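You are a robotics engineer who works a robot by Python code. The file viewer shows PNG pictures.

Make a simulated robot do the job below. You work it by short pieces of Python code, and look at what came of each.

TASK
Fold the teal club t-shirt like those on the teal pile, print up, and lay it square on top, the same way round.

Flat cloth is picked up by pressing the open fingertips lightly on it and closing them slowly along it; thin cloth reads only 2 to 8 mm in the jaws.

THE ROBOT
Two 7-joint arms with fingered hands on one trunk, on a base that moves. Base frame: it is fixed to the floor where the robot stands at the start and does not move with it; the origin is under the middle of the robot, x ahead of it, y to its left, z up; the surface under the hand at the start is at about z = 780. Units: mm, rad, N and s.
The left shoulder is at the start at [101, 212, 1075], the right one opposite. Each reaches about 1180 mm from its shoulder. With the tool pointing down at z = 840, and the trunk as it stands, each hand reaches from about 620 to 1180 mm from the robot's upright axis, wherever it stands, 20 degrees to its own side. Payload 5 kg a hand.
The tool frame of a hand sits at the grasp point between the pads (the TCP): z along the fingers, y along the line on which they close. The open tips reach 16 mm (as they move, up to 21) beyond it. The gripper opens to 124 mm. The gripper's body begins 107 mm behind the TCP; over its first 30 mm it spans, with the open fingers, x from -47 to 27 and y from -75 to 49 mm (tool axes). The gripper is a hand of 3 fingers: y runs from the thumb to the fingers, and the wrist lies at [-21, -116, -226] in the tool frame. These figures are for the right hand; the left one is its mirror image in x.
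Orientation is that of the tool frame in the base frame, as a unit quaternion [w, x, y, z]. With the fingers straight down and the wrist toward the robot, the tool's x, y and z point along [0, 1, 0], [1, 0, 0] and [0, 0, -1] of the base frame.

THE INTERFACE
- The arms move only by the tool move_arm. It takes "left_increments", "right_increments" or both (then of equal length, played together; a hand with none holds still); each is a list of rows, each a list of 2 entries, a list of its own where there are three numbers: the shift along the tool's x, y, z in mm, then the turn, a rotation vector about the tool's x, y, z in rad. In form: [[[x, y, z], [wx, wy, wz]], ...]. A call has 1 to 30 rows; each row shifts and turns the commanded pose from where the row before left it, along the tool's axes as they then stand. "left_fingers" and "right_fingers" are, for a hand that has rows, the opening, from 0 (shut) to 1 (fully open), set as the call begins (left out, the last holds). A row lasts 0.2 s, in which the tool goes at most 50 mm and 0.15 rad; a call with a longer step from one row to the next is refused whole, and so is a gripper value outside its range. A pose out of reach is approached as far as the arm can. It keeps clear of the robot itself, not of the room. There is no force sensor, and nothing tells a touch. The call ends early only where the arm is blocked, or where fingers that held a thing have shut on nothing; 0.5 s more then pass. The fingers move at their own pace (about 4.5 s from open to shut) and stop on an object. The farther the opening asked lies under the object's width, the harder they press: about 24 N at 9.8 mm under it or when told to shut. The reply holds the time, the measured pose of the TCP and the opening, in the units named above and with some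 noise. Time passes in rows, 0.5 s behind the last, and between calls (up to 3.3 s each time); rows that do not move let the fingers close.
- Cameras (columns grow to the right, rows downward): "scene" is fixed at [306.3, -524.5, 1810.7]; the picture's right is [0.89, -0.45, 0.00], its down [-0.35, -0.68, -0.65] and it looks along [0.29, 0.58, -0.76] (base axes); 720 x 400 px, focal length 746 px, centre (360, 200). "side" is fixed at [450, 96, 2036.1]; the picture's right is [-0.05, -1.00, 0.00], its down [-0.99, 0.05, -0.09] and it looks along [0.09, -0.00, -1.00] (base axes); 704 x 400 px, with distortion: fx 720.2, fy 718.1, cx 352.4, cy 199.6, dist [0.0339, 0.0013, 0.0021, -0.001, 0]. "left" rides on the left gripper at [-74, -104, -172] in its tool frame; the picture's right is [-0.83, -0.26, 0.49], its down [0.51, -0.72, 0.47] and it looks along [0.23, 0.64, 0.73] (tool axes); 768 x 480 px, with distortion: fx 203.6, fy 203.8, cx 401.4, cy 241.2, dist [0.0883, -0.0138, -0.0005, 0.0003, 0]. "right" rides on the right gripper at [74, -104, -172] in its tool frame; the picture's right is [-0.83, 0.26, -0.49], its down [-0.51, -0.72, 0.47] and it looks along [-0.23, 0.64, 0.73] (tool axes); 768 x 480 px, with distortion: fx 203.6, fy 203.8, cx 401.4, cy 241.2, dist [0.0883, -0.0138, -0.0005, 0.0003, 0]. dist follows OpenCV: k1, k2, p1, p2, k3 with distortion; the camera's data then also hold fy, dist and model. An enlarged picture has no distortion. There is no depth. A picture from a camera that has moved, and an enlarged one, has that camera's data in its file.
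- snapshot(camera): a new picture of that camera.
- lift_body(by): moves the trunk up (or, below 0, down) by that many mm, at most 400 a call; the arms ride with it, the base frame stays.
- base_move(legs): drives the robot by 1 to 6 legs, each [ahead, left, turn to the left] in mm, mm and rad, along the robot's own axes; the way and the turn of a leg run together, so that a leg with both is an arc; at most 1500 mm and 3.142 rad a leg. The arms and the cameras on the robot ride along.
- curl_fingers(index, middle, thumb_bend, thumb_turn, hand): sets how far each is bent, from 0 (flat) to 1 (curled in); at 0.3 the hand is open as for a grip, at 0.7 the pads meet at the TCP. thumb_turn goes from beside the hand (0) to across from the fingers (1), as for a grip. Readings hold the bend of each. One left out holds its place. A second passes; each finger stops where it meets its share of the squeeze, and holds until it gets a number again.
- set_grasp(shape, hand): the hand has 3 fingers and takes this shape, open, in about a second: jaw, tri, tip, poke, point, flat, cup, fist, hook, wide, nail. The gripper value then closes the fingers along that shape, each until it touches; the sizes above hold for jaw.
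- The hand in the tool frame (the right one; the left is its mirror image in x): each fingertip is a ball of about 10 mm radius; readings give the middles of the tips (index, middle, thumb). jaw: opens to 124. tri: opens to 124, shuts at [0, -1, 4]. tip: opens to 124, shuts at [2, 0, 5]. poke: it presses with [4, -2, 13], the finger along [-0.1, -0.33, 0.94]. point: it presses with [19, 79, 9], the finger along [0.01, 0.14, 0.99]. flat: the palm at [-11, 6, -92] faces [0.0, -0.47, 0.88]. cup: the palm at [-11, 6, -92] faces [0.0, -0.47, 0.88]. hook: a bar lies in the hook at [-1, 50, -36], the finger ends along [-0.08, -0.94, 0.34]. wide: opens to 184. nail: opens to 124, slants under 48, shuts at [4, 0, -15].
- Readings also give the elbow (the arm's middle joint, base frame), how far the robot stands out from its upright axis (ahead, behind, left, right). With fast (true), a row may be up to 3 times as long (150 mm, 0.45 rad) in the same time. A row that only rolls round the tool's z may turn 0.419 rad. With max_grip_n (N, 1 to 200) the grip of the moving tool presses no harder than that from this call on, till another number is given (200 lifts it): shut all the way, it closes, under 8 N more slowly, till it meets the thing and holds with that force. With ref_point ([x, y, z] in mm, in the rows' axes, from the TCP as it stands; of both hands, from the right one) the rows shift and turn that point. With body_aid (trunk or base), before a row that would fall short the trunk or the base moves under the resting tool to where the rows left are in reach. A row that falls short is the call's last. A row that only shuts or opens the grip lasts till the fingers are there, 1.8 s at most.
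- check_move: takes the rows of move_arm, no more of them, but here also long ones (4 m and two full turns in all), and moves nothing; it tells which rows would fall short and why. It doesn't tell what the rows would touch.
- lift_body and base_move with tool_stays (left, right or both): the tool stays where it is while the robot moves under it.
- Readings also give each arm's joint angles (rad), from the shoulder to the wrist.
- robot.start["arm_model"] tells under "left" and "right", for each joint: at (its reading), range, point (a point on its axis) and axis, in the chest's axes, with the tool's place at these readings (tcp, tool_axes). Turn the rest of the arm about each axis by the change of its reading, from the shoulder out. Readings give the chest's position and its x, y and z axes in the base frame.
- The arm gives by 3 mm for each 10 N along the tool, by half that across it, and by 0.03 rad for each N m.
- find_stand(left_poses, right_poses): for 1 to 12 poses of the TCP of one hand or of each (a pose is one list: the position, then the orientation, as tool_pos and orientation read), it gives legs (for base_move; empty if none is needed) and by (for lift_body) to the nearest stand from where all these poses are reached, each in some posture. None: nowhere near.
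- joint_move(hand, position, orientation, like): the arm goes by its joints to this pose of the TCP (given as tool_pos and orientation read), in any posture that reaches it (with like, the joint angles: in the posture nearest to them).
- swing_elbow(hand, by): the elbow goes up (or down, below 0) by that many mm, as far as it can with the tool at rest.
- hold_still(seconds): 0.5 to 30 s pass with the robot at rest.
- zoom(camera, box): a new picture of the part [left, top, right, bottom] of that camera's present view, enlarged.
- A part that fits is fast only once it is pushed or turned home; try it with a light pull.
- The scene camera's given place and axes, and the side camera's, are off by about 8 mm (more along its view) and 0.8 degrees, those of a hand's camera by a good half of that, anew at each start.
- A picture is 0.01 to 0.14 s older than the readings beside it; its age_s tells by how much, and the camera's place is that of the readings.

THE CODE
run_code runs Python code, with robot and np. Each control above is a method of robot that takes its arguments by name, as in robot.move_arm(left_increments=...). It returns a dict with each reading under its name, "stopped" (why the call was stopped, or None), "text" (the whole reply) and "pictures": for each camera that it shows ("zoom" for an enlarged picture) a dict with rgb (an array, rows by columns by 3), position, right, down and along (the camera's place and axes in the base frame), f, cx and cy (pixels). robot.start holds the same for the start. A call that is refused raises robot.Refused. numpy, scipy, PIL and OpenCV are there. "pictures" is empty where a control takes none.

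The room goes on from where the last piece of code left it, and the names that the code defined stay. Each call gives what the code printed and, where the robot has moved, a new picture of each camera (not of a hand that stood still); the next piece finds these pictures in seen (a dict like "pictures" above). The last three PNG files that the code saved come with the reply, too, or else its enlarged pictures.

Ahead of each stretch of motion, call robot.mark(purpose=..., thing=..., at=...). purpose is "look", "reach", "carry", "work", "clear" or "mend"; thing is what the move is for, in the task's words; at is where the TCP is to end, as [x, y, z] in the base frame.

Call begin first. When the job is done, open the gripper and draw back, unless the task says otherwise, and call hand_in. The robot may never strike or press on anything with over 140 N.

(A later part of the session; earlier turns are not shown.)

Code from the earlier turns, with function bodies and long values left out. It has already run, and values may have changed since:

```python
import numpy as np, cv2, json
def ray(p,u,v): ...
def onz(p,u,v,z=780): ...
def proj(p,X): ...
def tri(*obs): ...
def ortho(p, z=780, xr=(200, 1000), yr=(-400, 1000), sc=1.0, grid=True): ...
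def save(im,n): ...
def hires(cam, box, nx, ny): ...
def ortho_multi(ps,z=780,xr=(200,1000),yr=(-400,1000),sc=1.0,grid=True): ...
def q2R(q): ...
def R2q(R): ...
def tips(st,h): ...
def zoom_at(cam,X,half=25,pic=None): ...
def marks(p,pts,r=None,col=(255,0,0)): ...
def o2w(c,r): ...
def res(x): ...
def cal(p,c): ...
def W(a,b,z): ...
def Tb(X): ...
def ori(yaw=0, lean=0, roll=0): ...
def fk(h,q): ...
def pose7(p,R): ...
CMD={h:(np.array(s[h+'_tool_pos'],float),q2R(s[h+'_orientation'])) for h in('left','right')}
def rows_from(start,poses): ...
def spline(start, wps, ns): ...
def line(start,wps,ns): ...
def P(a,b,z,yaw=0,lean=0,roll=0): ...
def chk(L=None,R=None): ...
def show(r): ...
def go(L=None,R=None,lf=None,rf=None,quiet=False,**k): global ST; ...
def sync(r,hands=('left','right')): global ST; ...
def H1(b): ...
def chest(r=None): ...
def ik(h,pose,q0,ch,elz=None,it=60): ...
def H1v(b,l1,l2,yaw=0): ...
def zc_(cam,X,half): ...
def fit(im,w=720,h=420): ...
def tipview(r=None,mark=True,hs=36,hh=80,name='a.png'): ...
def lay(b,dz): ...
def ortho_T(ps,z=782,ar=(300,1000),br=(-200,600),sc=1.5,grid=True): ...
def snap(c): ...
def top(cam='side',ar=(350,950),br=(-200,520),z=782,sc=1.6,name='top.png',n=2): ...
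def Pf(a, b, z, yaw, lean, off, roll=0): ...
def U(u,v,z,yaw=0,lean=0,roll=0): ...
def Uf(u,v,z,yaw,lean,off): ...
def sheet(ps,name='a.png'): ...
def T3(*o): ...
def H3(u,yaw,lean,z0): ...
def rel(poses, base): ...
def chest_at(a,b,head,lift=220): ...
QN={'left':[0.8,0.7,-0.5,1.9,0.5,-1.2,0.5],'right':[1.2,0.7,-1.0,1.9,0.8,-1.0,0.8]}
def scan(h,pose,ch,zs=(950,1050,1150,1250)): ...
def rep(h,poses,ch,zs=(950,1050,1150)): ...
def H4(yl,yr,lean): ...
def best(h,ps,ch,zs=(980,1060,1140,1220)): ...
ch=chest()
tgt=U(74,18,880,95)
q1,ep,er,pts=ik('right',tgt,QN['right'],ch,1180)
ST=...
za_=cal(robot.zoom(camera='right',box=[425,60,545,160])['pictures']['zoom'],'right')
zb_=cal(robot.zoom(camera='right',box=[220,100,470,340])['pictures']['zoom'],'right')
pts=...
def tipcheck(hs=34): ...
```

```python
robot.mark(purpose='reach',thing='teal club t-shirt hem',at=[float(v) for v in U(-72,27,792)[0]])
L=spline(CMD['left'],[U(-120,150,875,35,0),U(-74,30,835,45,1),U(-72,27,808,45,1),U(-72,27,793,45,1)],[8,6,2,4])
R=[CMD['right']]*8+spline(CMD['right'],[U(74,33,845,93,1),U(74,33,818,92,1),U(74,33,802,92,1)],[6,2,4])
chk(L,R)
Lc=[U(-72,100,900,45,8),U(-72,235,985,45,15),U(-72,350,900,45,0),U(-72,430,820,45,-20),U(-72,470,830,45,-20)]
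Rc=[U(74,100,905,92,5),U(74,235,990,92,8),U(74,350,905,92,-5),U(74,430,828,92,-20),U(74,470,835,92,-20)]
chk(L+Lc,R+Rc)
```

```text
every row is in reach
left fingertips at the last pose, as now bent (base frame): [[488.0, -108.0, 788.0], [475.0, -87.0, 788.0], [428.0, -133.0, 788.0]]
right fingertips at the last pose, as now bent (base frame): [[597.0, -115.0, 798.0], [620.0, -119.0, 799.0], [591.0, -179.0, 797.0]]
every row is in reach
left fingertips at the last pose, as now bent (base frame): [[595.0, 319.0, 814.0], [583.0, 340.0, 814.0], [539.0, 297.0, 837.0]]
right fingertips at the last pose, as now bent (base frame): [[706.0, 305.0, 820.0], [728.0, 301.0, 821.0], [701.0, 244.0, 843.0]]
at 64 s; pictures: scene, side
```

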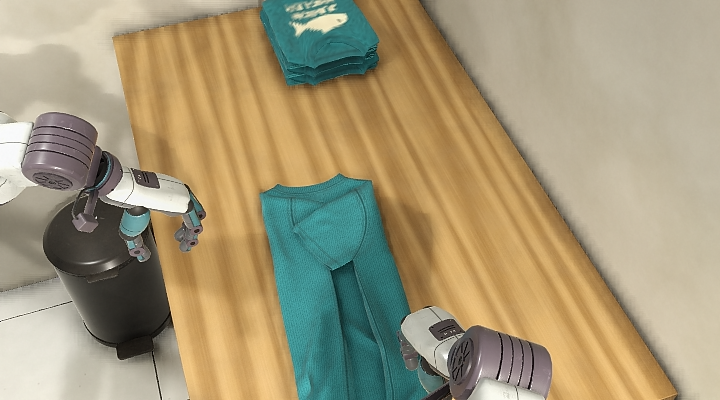

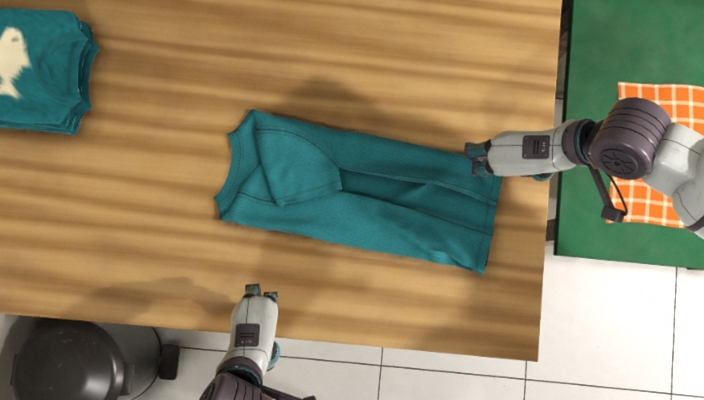

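```python
L=spline(CMD['left'],[U(-120,150,875,35,0),U(-72,32,835,45,1),U(-70,30,808,45,1),U(-70,30,793,45,1)],[8,6,2,4])
R=[CMD['right']]*8+spline(CMD['right'],[U(74,36,845,93,1),U(74,36,818,92,1),U(74,36,802,92,1)],[6,2,4])
r=go(L,R); seen=r['pictures']
tv=tipview(mark=False,hs=40,hh=70)
```

```text
left tcp [470.6 -46.9 798.1] err [0.9 0.6 5.1] [-0.   -0.01 -0.  ] w 44.6 elb [ 76. 191. 858.] 
   tips [[-8.7, 32.1, 4.2], [14.9, 31.1, 4.0], [1.3, -33.2, 4.7]] bend [0.56, 0.56, 0.56, 1.0] q [0.773, 0.065, -1.066, 1.915, -0.288, -1.881, 1.243]
right tcp [612.7 -56.8 803.6] err [-0.8  0.5  1.6] [-0. -0. -0.] w 43.2 elb [ 411. -549. 1136.] 
   tips [[8.0, 31.5, 5.7], [-15.4, 30.1, 4.5], [0.2, -32.8, 3.6]] bend [0.56, 0.56, 0.56, 1.0] q [1.323, 1.018, -1.318, 1.756, 1.538, -0.747, -0.555]
t 68.6 stopped None base [-95.9, -88.3, 0.24] chest [-59.8, -78.5, 1301.9] [0.9021, 0.2204, -0.371] out [720.0, 260.0, 300.0, 690.0]
at 69 s; pictures: scene, right, left, side, a.png
```

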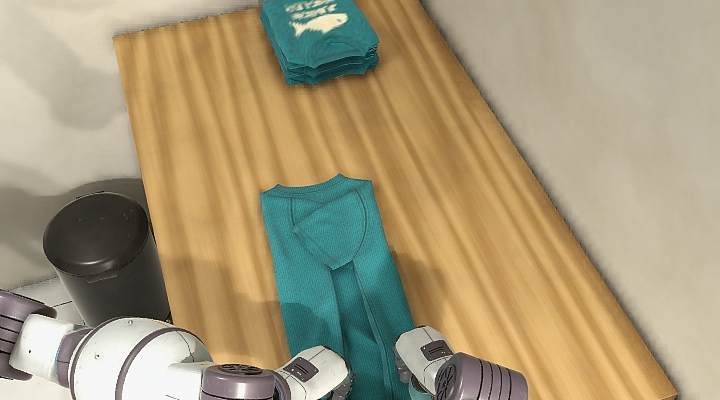

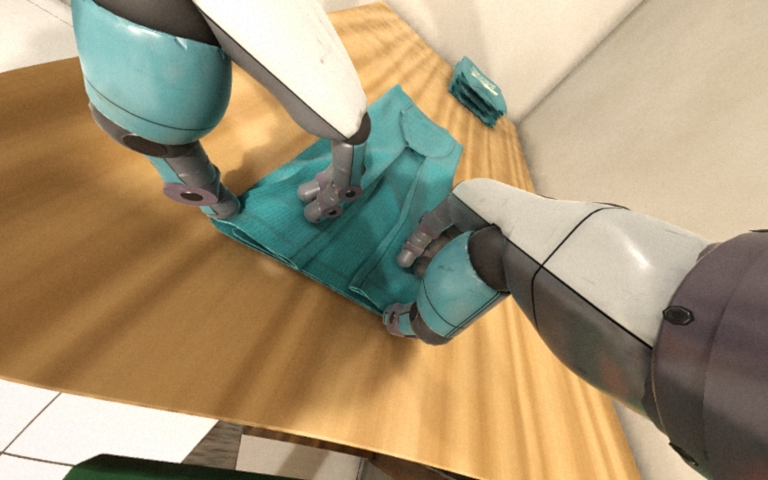

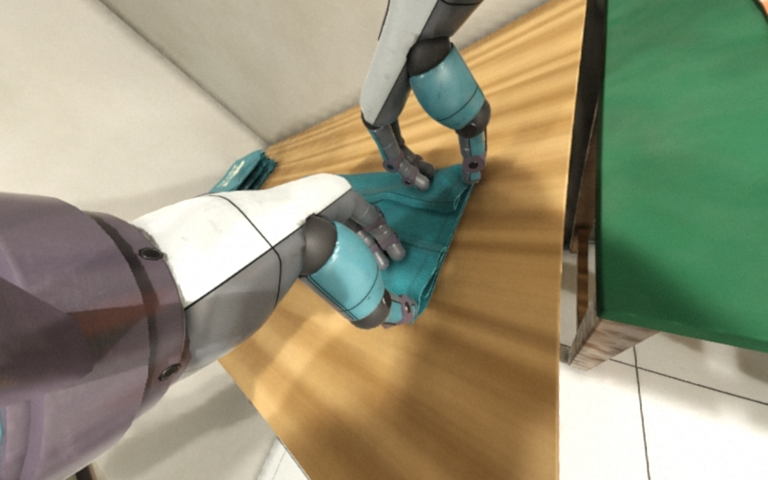

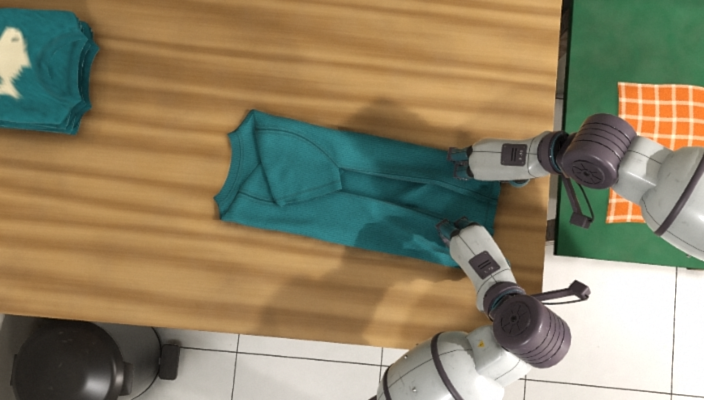

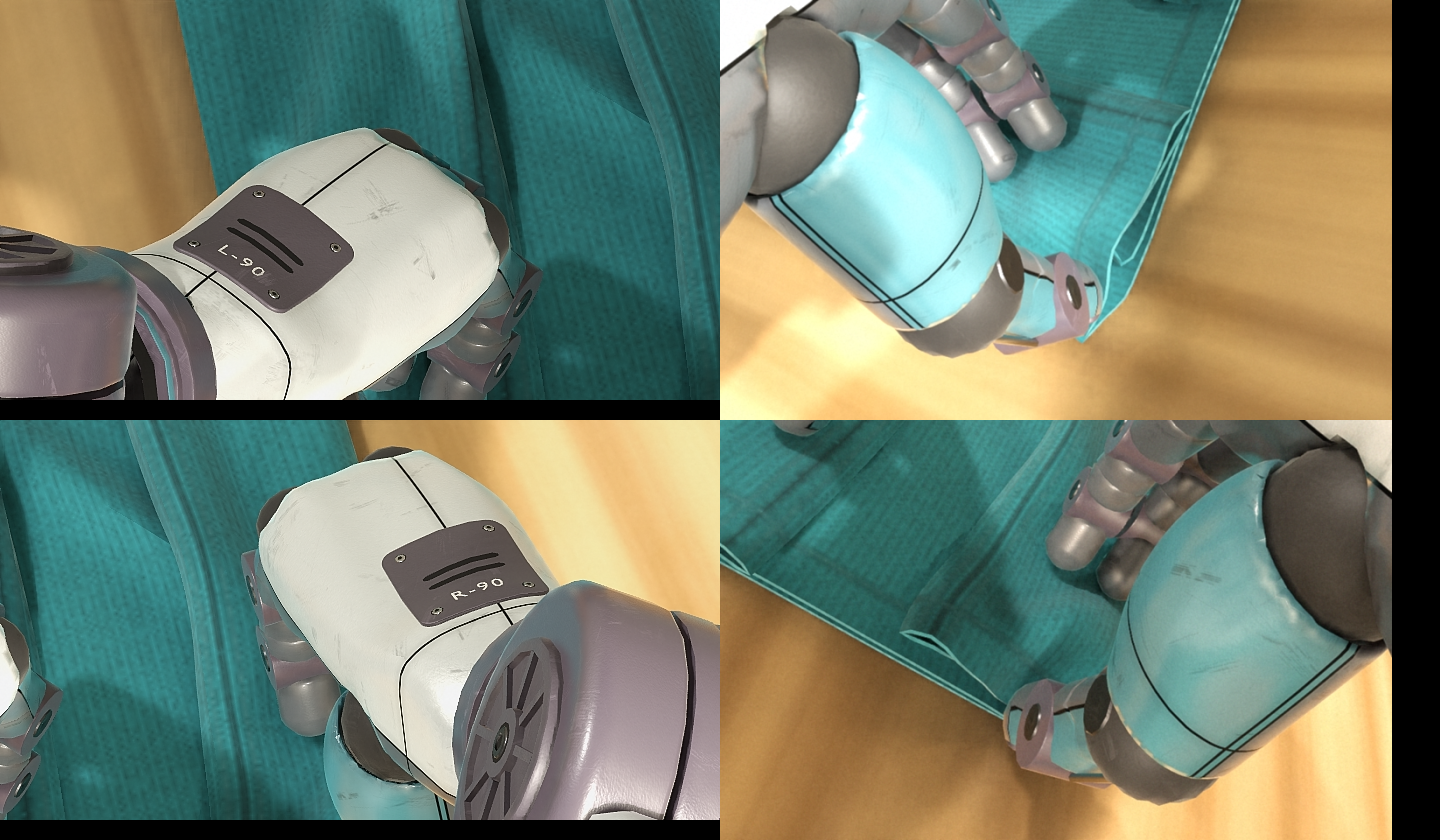

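```python
r=go([U(-70,30,793.5,45,1)]*10,[U(74,36,799,92,1)]*10,lf=0,rf=0)
robot.mark(purpose='work',thing='teal club t-shirt hem',at=[float(v) for v in U(-70,430,822)[0]])
r=robot.swing_elbow(hand='left',by=200); ST=r; show(r)
seen={c:robot.snapshot(camera=c)['pictures'][c] for c in('scene','side','left','right')}
sheet([zc_('left',U(0,30,790)[0],110),zc_('right',U(0,30,790)[0],130)])
```

```text
left tcp [470.8 -47.5 798.1] err [ 1.1 -0.   4.6] [-0.01 -0.01 -0.  ] w 2.6 elb [ 76. 191. 858.] 
   tips [[-9.1, 16.9, 5.3], [14.4, 14.4, 4.4], [0.3, -5.0, 4.1]] bend [0.65, 0.67, 0.7, 1.0] q [0.773, 0.065, -1.07, 1.915, -0.291, -1.88, 1.243]
right tcp [612.2 -56.2 803.5] err [-1.3  1.2  4.5] [-0.01 -0.   -0.  ] w 1.0 elb [ 411. -549. 1135.] 
   tips [[8.9, 7.7, 4.9], [-16.3, 9.7, 5.6], [-0.4, -14.1, 3.9]] bend [0.7, 0.7, 0.68, 1.0] q [1.321, 1.016, -1.316, 1.756, 1.536, -0.745, -0.555]
t 71.1 stopped None base [-95.9, -88.4, 0.24] chest [-60.1, -78.6, 1301.7] [0.9021, 0.2203, -0.371] out [710.0, 260.0, 300.0, 690.0]
left tcp [471.2 -47.6 796.6] err [ 1.5 -0.1  3.1] [-0.01 -0.01  0.  ] w 1.4 elb [ 247.  320. 1046.] 
   tips [[-7.6, 16.0, 5.0], [15.7, 12.2, 4.3], [0.5, -4.8, 2.8]] bend [0.66, 0.69, 0.7, 1.0] q [1.41, 0.192, -1.691, 1.913, 0.379, -1.843, 1.97]
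right tcp [612.2 -56.2 803.3] err [-1.3  1.2  4.3] [-0.  0. -0.] w 0.2 elb [ 411. -549. 1136.] 
   tips [[8.1, 8.8, 4.4], [-17.2, 8.2, 3.9], [-0.1, -13.6, 2.4]] bend [0.7, 0.7, 0.68, 1.0] q [1.321, 1.016, -1.318, 1.756, 1.538, -0.747, -0.555]
t 73.6 stopped None base [-95.9, -88.3, 0.24] chest [-59.8, -78.6, 1302.0] [0.9022, 0.2205, -0.3707] out [710.0, 260.0, 340.0, 690.0]
at 74 s; pictures: scene, right, left, side, a.png
```

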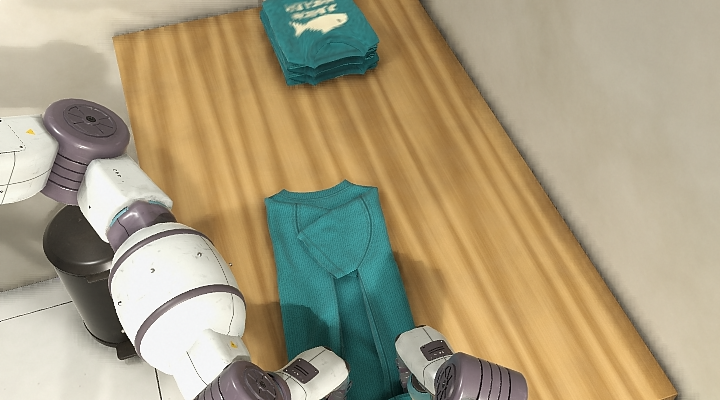

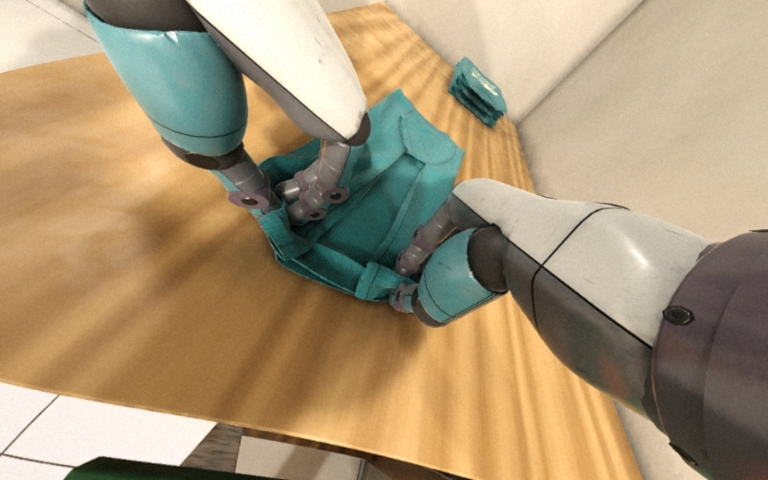

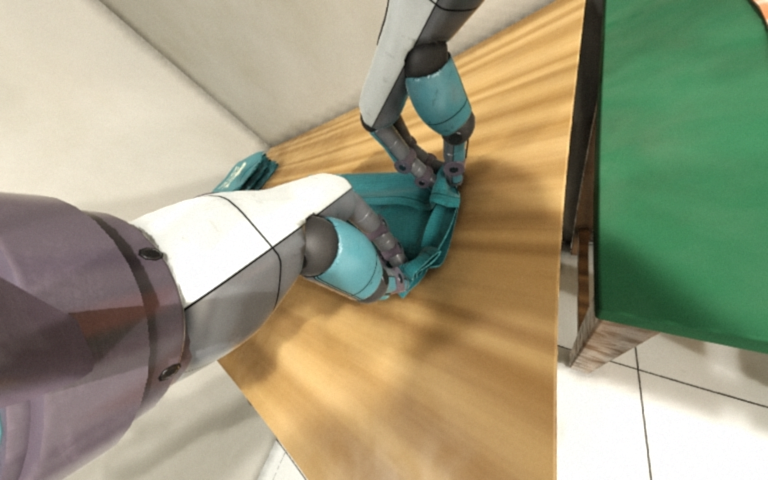

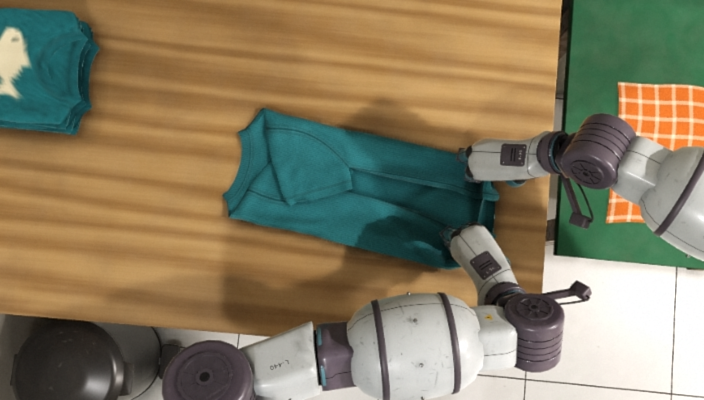

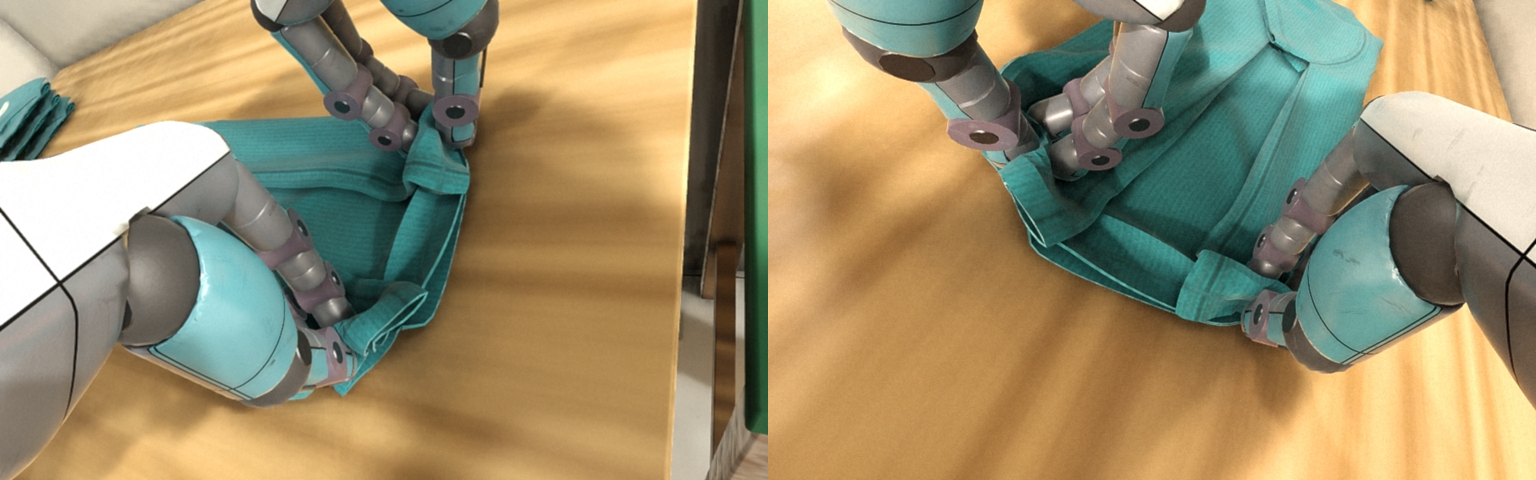

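```python
ps=top(br=(-150,470),ar=(400,750),sc=2,name='b.png')
L=spline(CMD['left'],[U(-70,40,820,45,2),U(-70,105,900,45,8),U(-69,215,975,45,15)],[2,4,6])
R=spline(CMD['right'],[U(74,46,826,92,2),U(75,111,906,92,5),U(77,221,981,92,8)],[2,4,6])
chk(L,R)
r=go(L,R)
```

```text
every row is in reach
left fingertips at the last pose, as now bent (base frame): [[525.0, 67.0, 974.0], [509.0, 86.0, 974.0], [503.0, 63.0, 971.0]]
right fingertips at the last pose, as now bent (base frame): [[643.0, 45.0, 977.0], [667.0, 39.0, 978.0], [645.0, 21.0, 976.0]]
left tcp [492.2 136.7 975. ] err [1.2 0.4 0. ] [-0. -0. -0.] w 1.4 elb [ 197.  466. 1171.] 
   tips [[-7.6, 16.0, 5.0], [15.7, 12.2, 4.3], [-0.3, -3.9, 3.5]] bend [0.66, 0.69, 0.7, 1.0] q [1.667, 0.527, -1.606, 2.213, 0.4, -1.892, 1.833]
right tcp [636.6 126.1 981.6] err [-0.2 -0.1  0.6] [-0. -0. -0.] w 0.0 elb [ 484. -433. 1162.] 
   tips [[7.8, 8.4, 5.0], [-17.2, 8.2, 3.9], [-0.1, -12.9, 2.6]] bend [0.7, 0.7, 0.68, 1.0] q [1.555, 0.766, -1.244, 1.712, 1.506, -0.888, -0.297]
t 76.5 stopped None base [-95.9, -88.4, 0.24] chest [-58.3, -79.4, 1301.5] [0.9013, 0.2204, -0.3728] out [800.0, 260.0, 500.0, 610.0]
at 77 s; pictures: scene, right, left, side, b.png
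```

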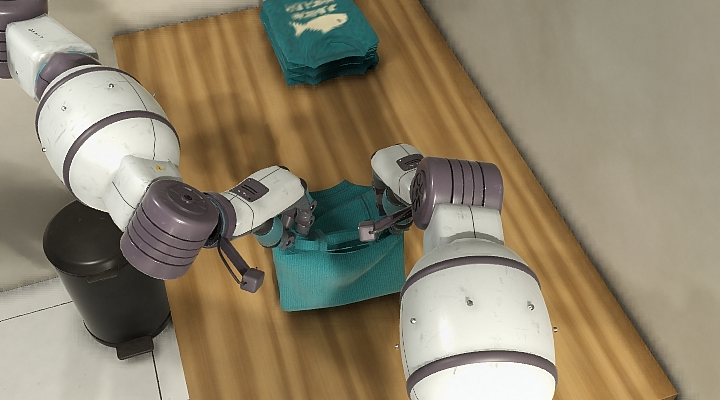

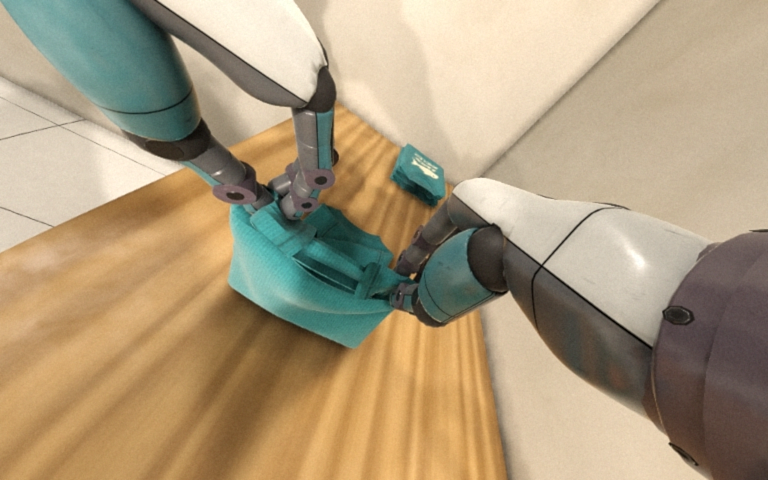

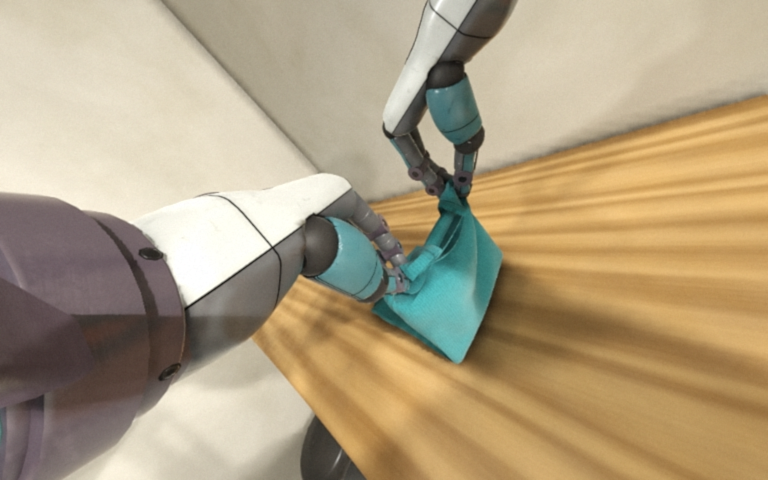

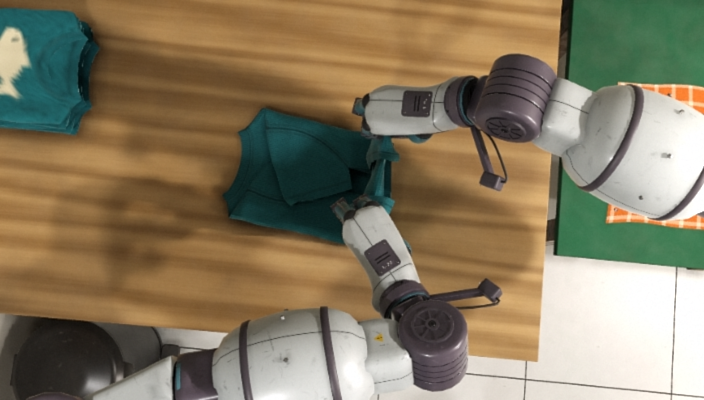

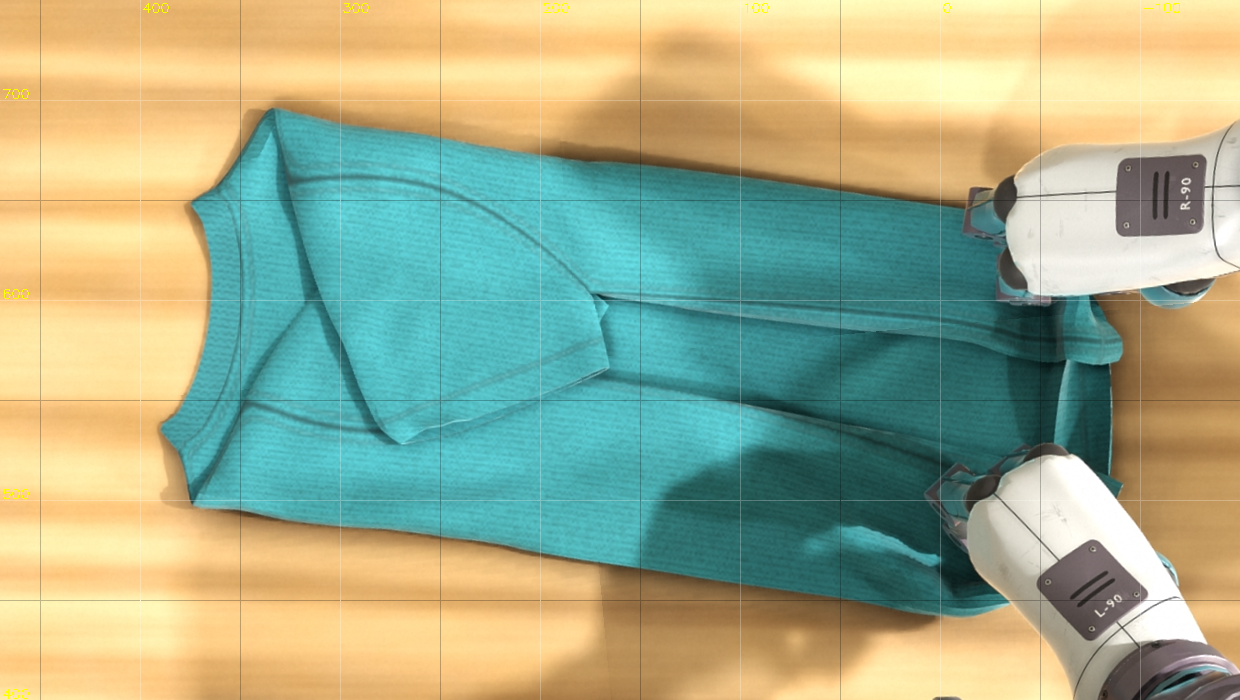

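```python
c=U(0,215,930)[0]
e1=zc_('scene',c,55); e2=zc_('left',c,110); e3=zc_('right',c,110); e4=zc_('side',U(0,260,860)[0],85)
sheet([e1,e4,e2,e3])
```

```text
at 78 s; pictures: a.png
```

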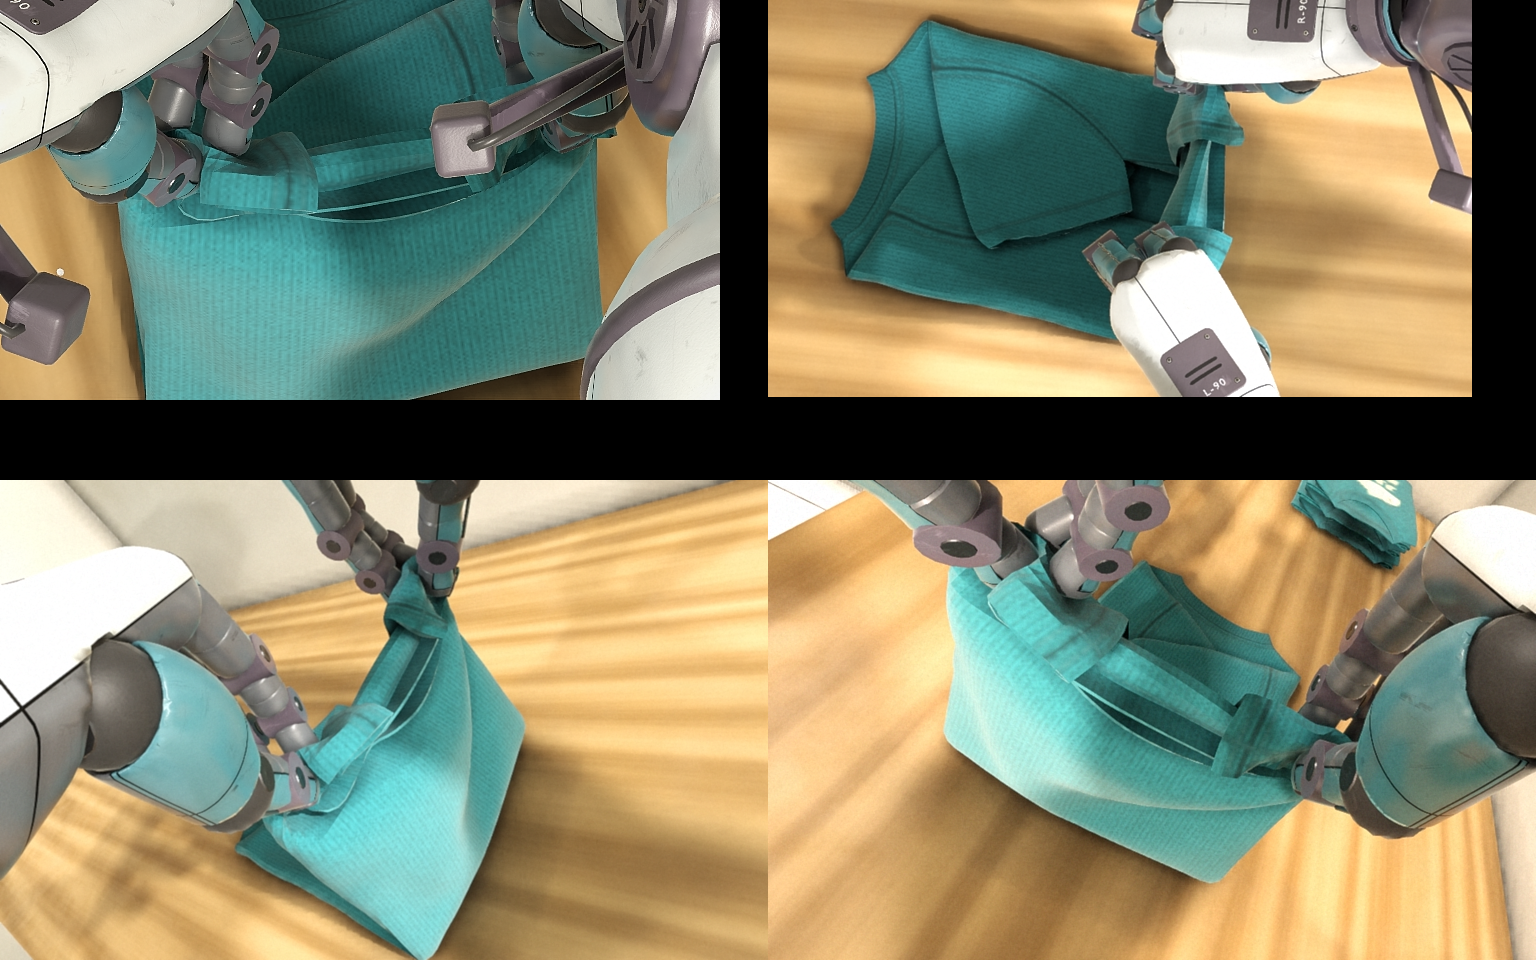

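```python
ang=np.radians(7.5); O=np.array([591.5,382.5]); uh=np.array([np.cos(ang),-np.sin(ang)]); vh=np.array([np.sin(ang),np.cos(ang)])
def UV(X): d=Tb(X)[:2]-O; return np.array([d@uh,d@vh])
print(UV(CMD['left'][0]),UV(CMD['right'][0]))
robot.mark(purpose='work',thing='teal club t-shirt hem',at=[float(v) for v in U(-65,-70,824)[0]])
L=spline(CMD['left'],[U(-65,-170,935,45,3),U(-65,-95,860,45,-12),U(-65,-70,824,45,-20)],[5,5,4])
R=spline(CMD['right'],[U(81,-170,941,92,0),U(81,-100,866,92,-12),U(81,-76,830,92,-20)],[5,5,4])
chk(L,R)
r=go(L,R); seen=r['pictures']
ps=top(br=(50,470),ar=(400,750),sc=2.5,z=790)
c=U(5,-100,800)[0]
sheet([zc_('scene',c,70),zc_('side',c,85),zc_('left',c,130),zc_('right',c,130)])
```

```text
[ -67.49 -257.24] [  78.35 -248.18]
every row is in reach
left fingertips at the last pose, as now bent (base frame): [[575.0, 244.0, 813.0], [560.0, 264.0, 816.0], [555.0, 242.0, 822.0]]
right fingertips at the last pose, as now bent (base frame): [[691.0, 207.0, 823.0], [716.0, 201.0, 824.0], [695.0, 186.0, 832.0]]
left tcp [519.1 322.5 823.8] err [ 1.2  1.  -0.2] [-0.01 -0.    0.  ] w 1.4 elb [  98.  528. 1158.] 
   tips [[-7.6, 16.0, 5.0], [15.7, 12.2, 4.3], [-0.3, -3.9, 3.5]] bend [0.67, 0.69, 0.7, 1.0] q [1.567, 0.763, -1.51, 1.707, 0.974, -1.312, 1.293]
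right tcp [661.8 296.8 830.6] err [-0.1  0.3  0.6] [-0.01 -0.01  0.  ] w 0.0 elb [ 485. -130. 1153.] 
   tips [[13.3, 6.2, 5.3], [-16.6, 5.9, 4.3], [1.1, -14.2, 4.3]] bend [0.7, 0.71, 0.69, 1.0] q [1.644, 0.131, -1.475, 0.932, 1.379, -1.143, -0.311]
t 81.3 stopped None base [-95.9, -88.3, 0.24] chest [-58.5, -78.5, 1302.1] [0.9018, 0.2203, -0.3719] out [910.0, 260.0, 600.0, 320.0]
at 82 s; pictures: scene, right, left, side, top.png, a.png
```

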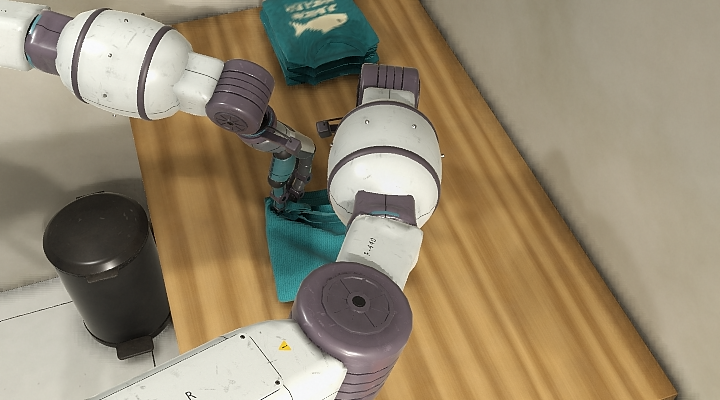

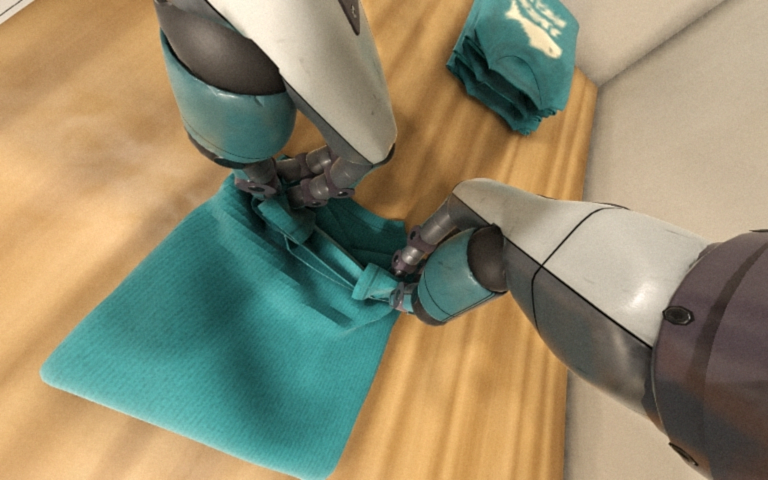

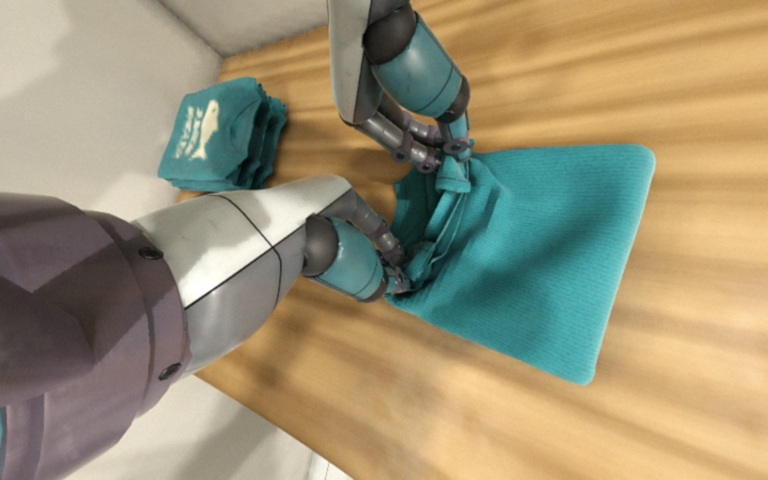

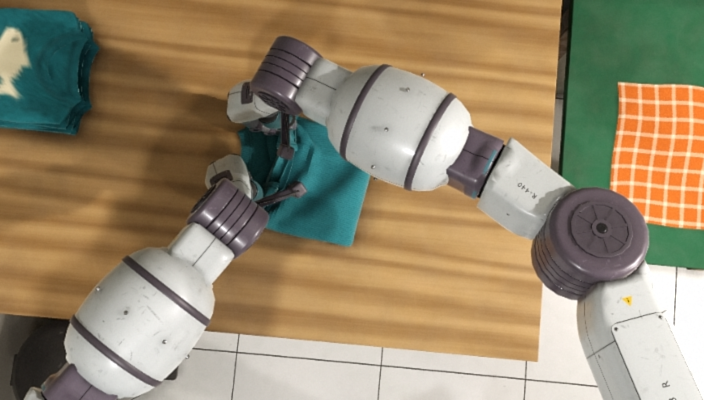

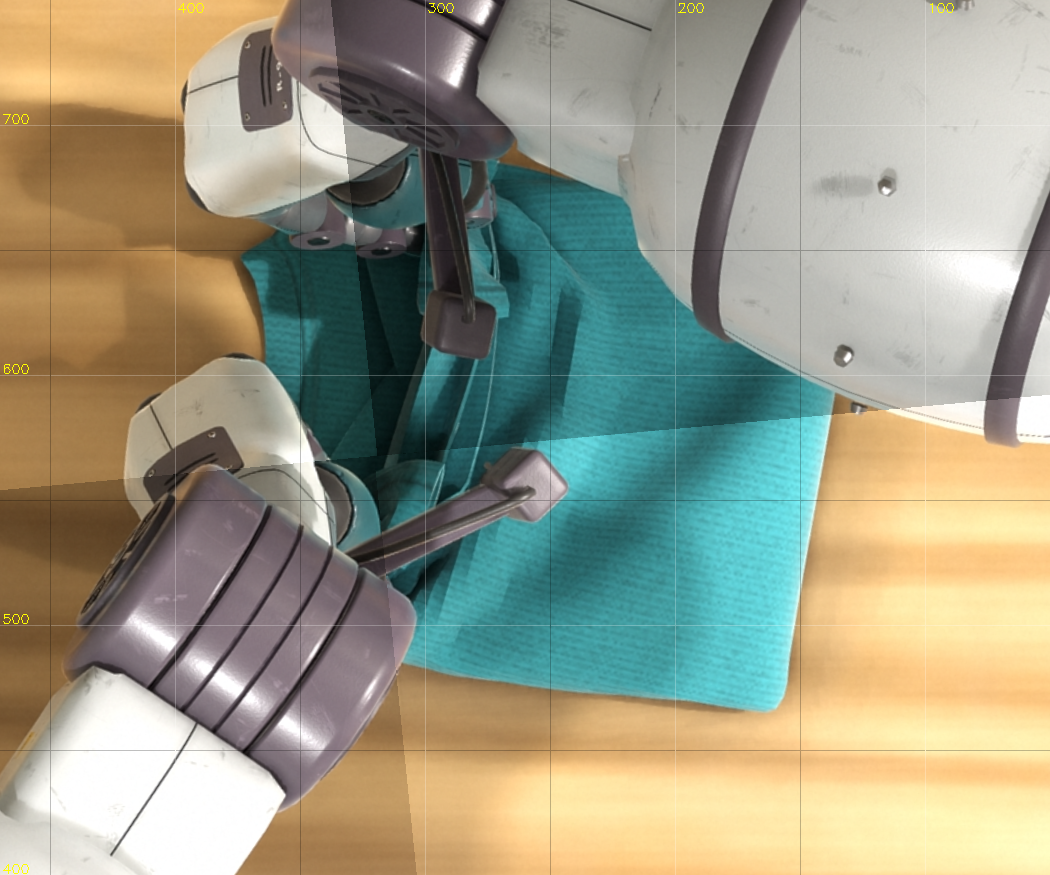

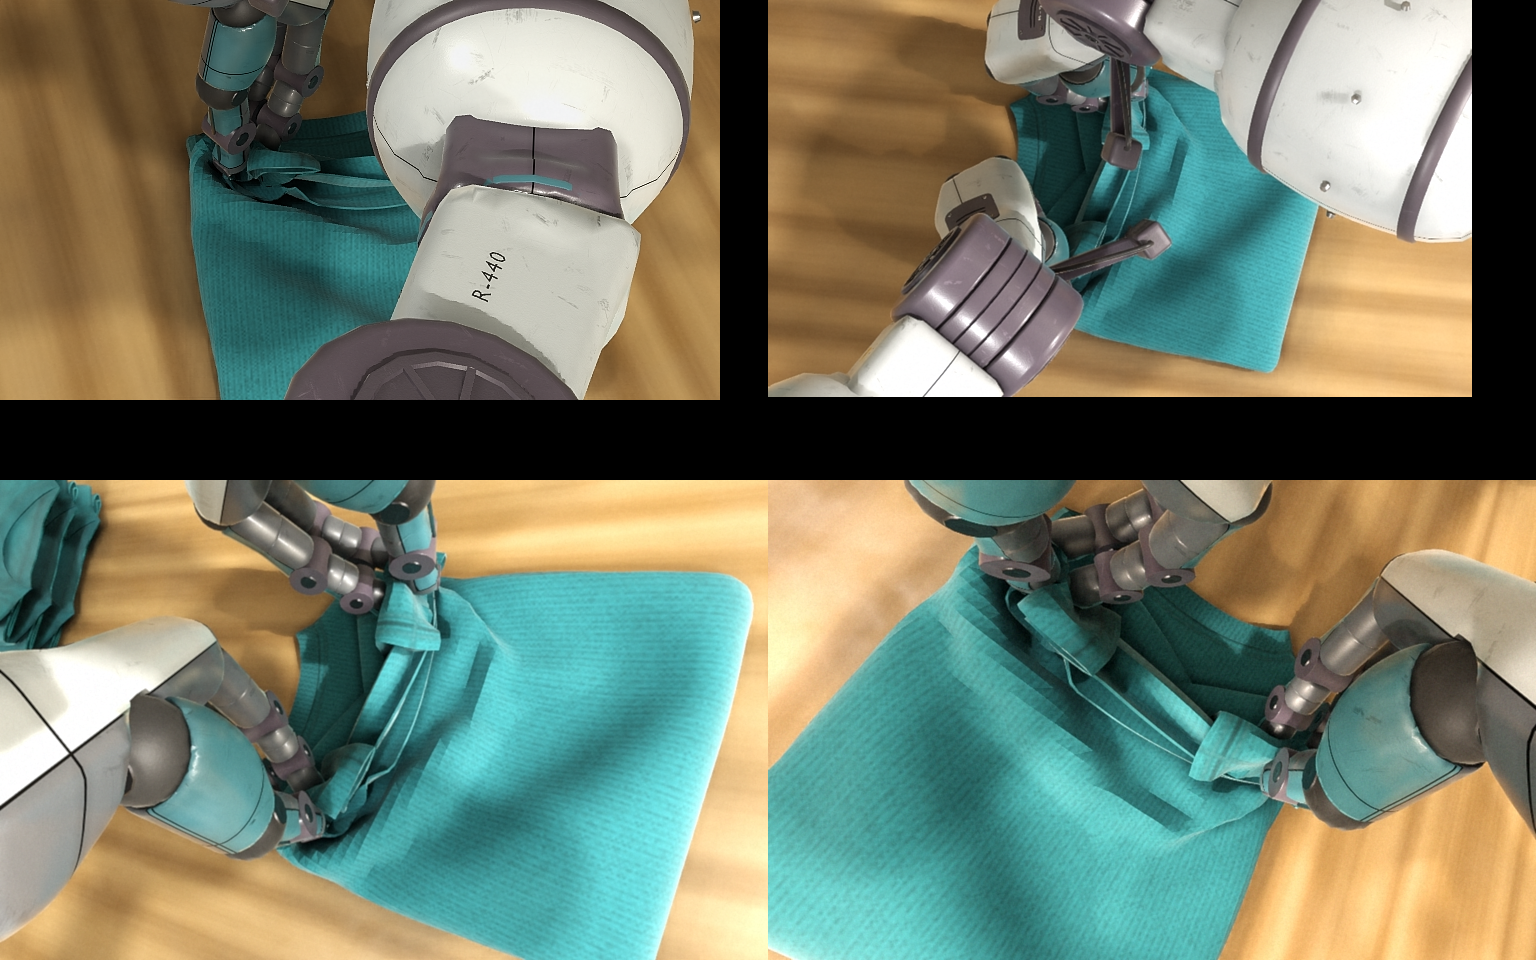

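```python
th=[0,-33,4]
robot.mark(purpose='work',thing='teal club t-shirt hem',at=[float(v) for v in U(-55,30,860)[0]])
L=spline(CMD['left'],[Uf(-72,-68,812,45,4,th),Uf(-76,-32,807,45,12,th),Uf(-78,-6,810,45,12,th),Uf(-78,6,850,45,10,th)],[8,5,3,3])
R=spline(CMD['right'],[Uf(81,-80,819,92,4,th),Uf(82,-38,814,92,12,th),Uf(82,-10,817,92,12,th),Uf(82,2,857,92,10,th)],[8,5,3,3])
chk(L,R)
r=go(L,R,lf=0.35,rf=0.35); seen=r['pictures']
c=U(5,-100,800)[0]
sheet([zc_('scene',c,70),zc_('side',c,85),zc_('left',c,130),zc_('right',c,130)])
```

```text
every row is in reach
left fingertips at the last pose, as now bent (base frame): [[613.0, 338.0, 857.0], [598.0, 357.0, 857.0], [592.0, 335.0, 856.0]]
right fingertips at the last pose, as now bent (base frame): [[716.0, 315.0, 863.0], [744.0, 308.0, 864.0], [723.0, 293.0, 860.0]]
left tcp [541.1 418.1 859.1] err [ 0.9  0.1 -0.6] [ 0. -0. -0.] w 43.2 elb [  35.  558. 1170.] 
   tips [[-7.7, 31.5, 5.4], [15.9, 31.9, 5.1], [0.2, -33.1, 4.6]] bend [0.56, 0.56, 0.57, 1.0] q [1.553, 0.908, -1.566, 1.859, 0.398, -1.192, 1.525]
right tcp [675.6 405.7 866.5] err [-0.5  0.3 -0.2] [-0.  0. -0.] w 44.2 elb [ 470. -135. 1111.] 
   tips [[9.6, 32.8, 5.0], [-15.3, 32.0, 5.2], [0.2, -31.5, 3.0]] bend [0.56, 0.56, 0.56, 1.0] q [1.536, 0.127, -1.269, 0.934, 1.463, -0.75, -0.506]
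t 86.6 stopped None base [-95.9, -88.3, 0.24] chest [-58.6, -78.7, 1302.3] [0.9019, 0.2204, -0.3715] out [950.0, 260.0, 650.0, 330.0]
at 87 s; pictures: scene, right, left, side, a.png
```

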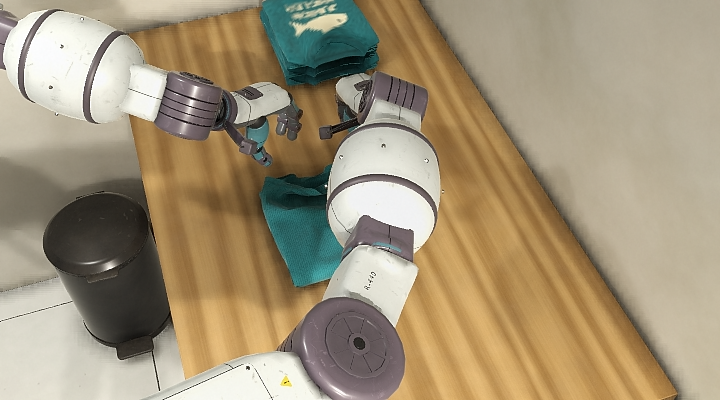

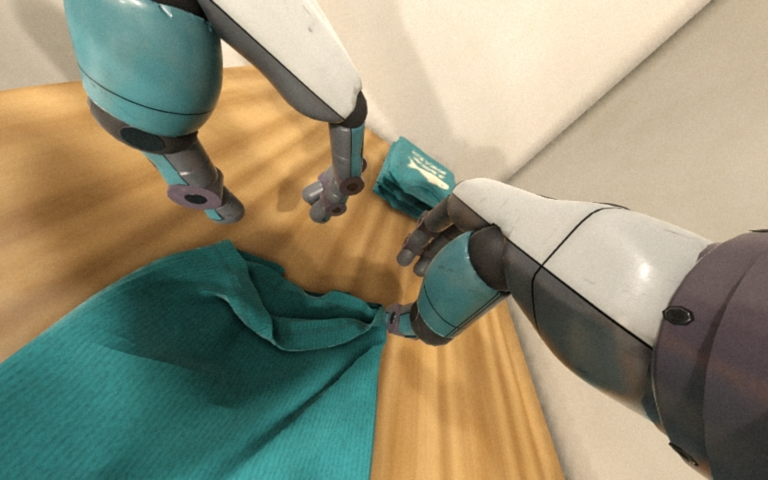

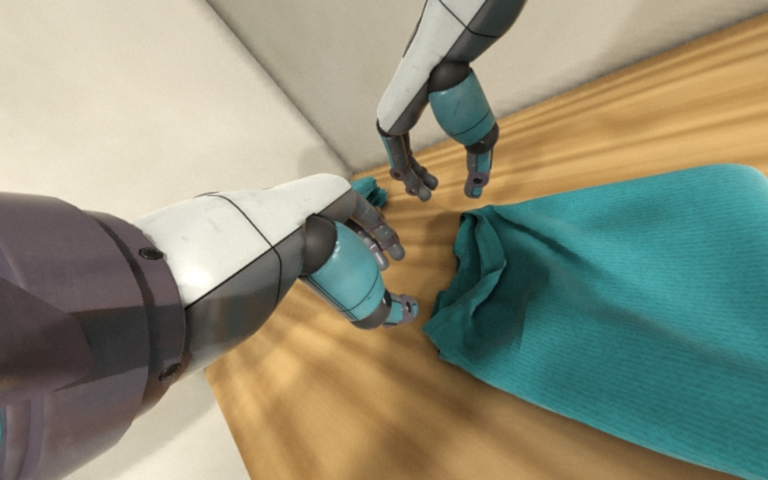

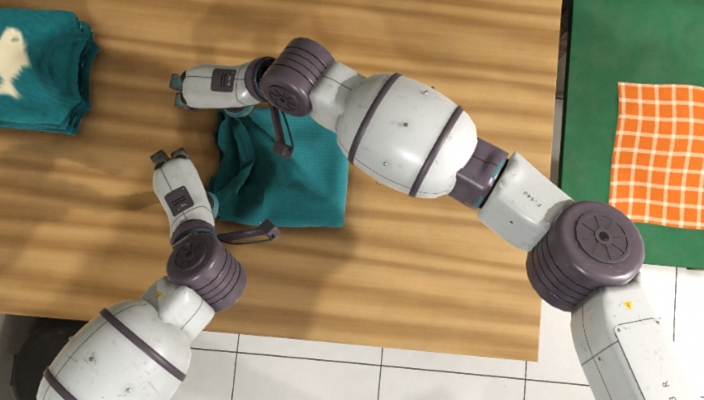

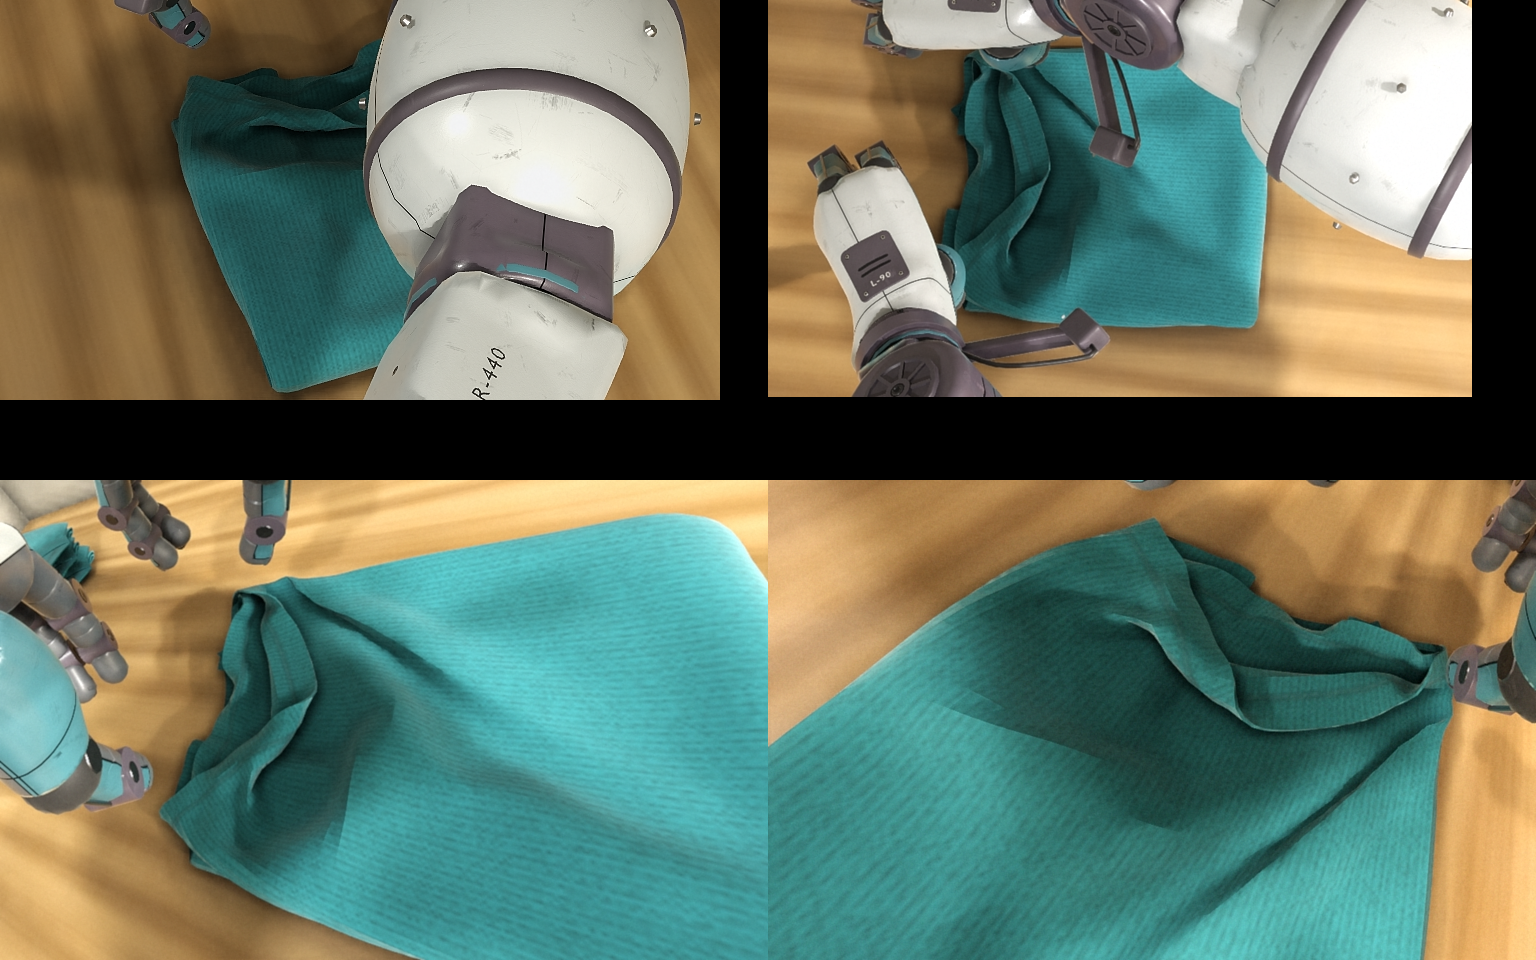

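```python
ps=top(br=(100,480),ar=(420,760),sc=2.5,z=792)
pl=[snap('left')]+[cal(q,'left') for q in hires('left',[380,140,768,480],2,2)]
pr=[snap('right')]+[cal(q,'right') for q in hires('right',[0,200,440,480],2,2)]
save(np.hstack([ortho_T(pl,797,(420,760),(100,480),2),ortho_T(pr,797,(420,760),(100,480),2)]),'b.png')
```

```text
at 87 s; pictures: top.png, b.png
```

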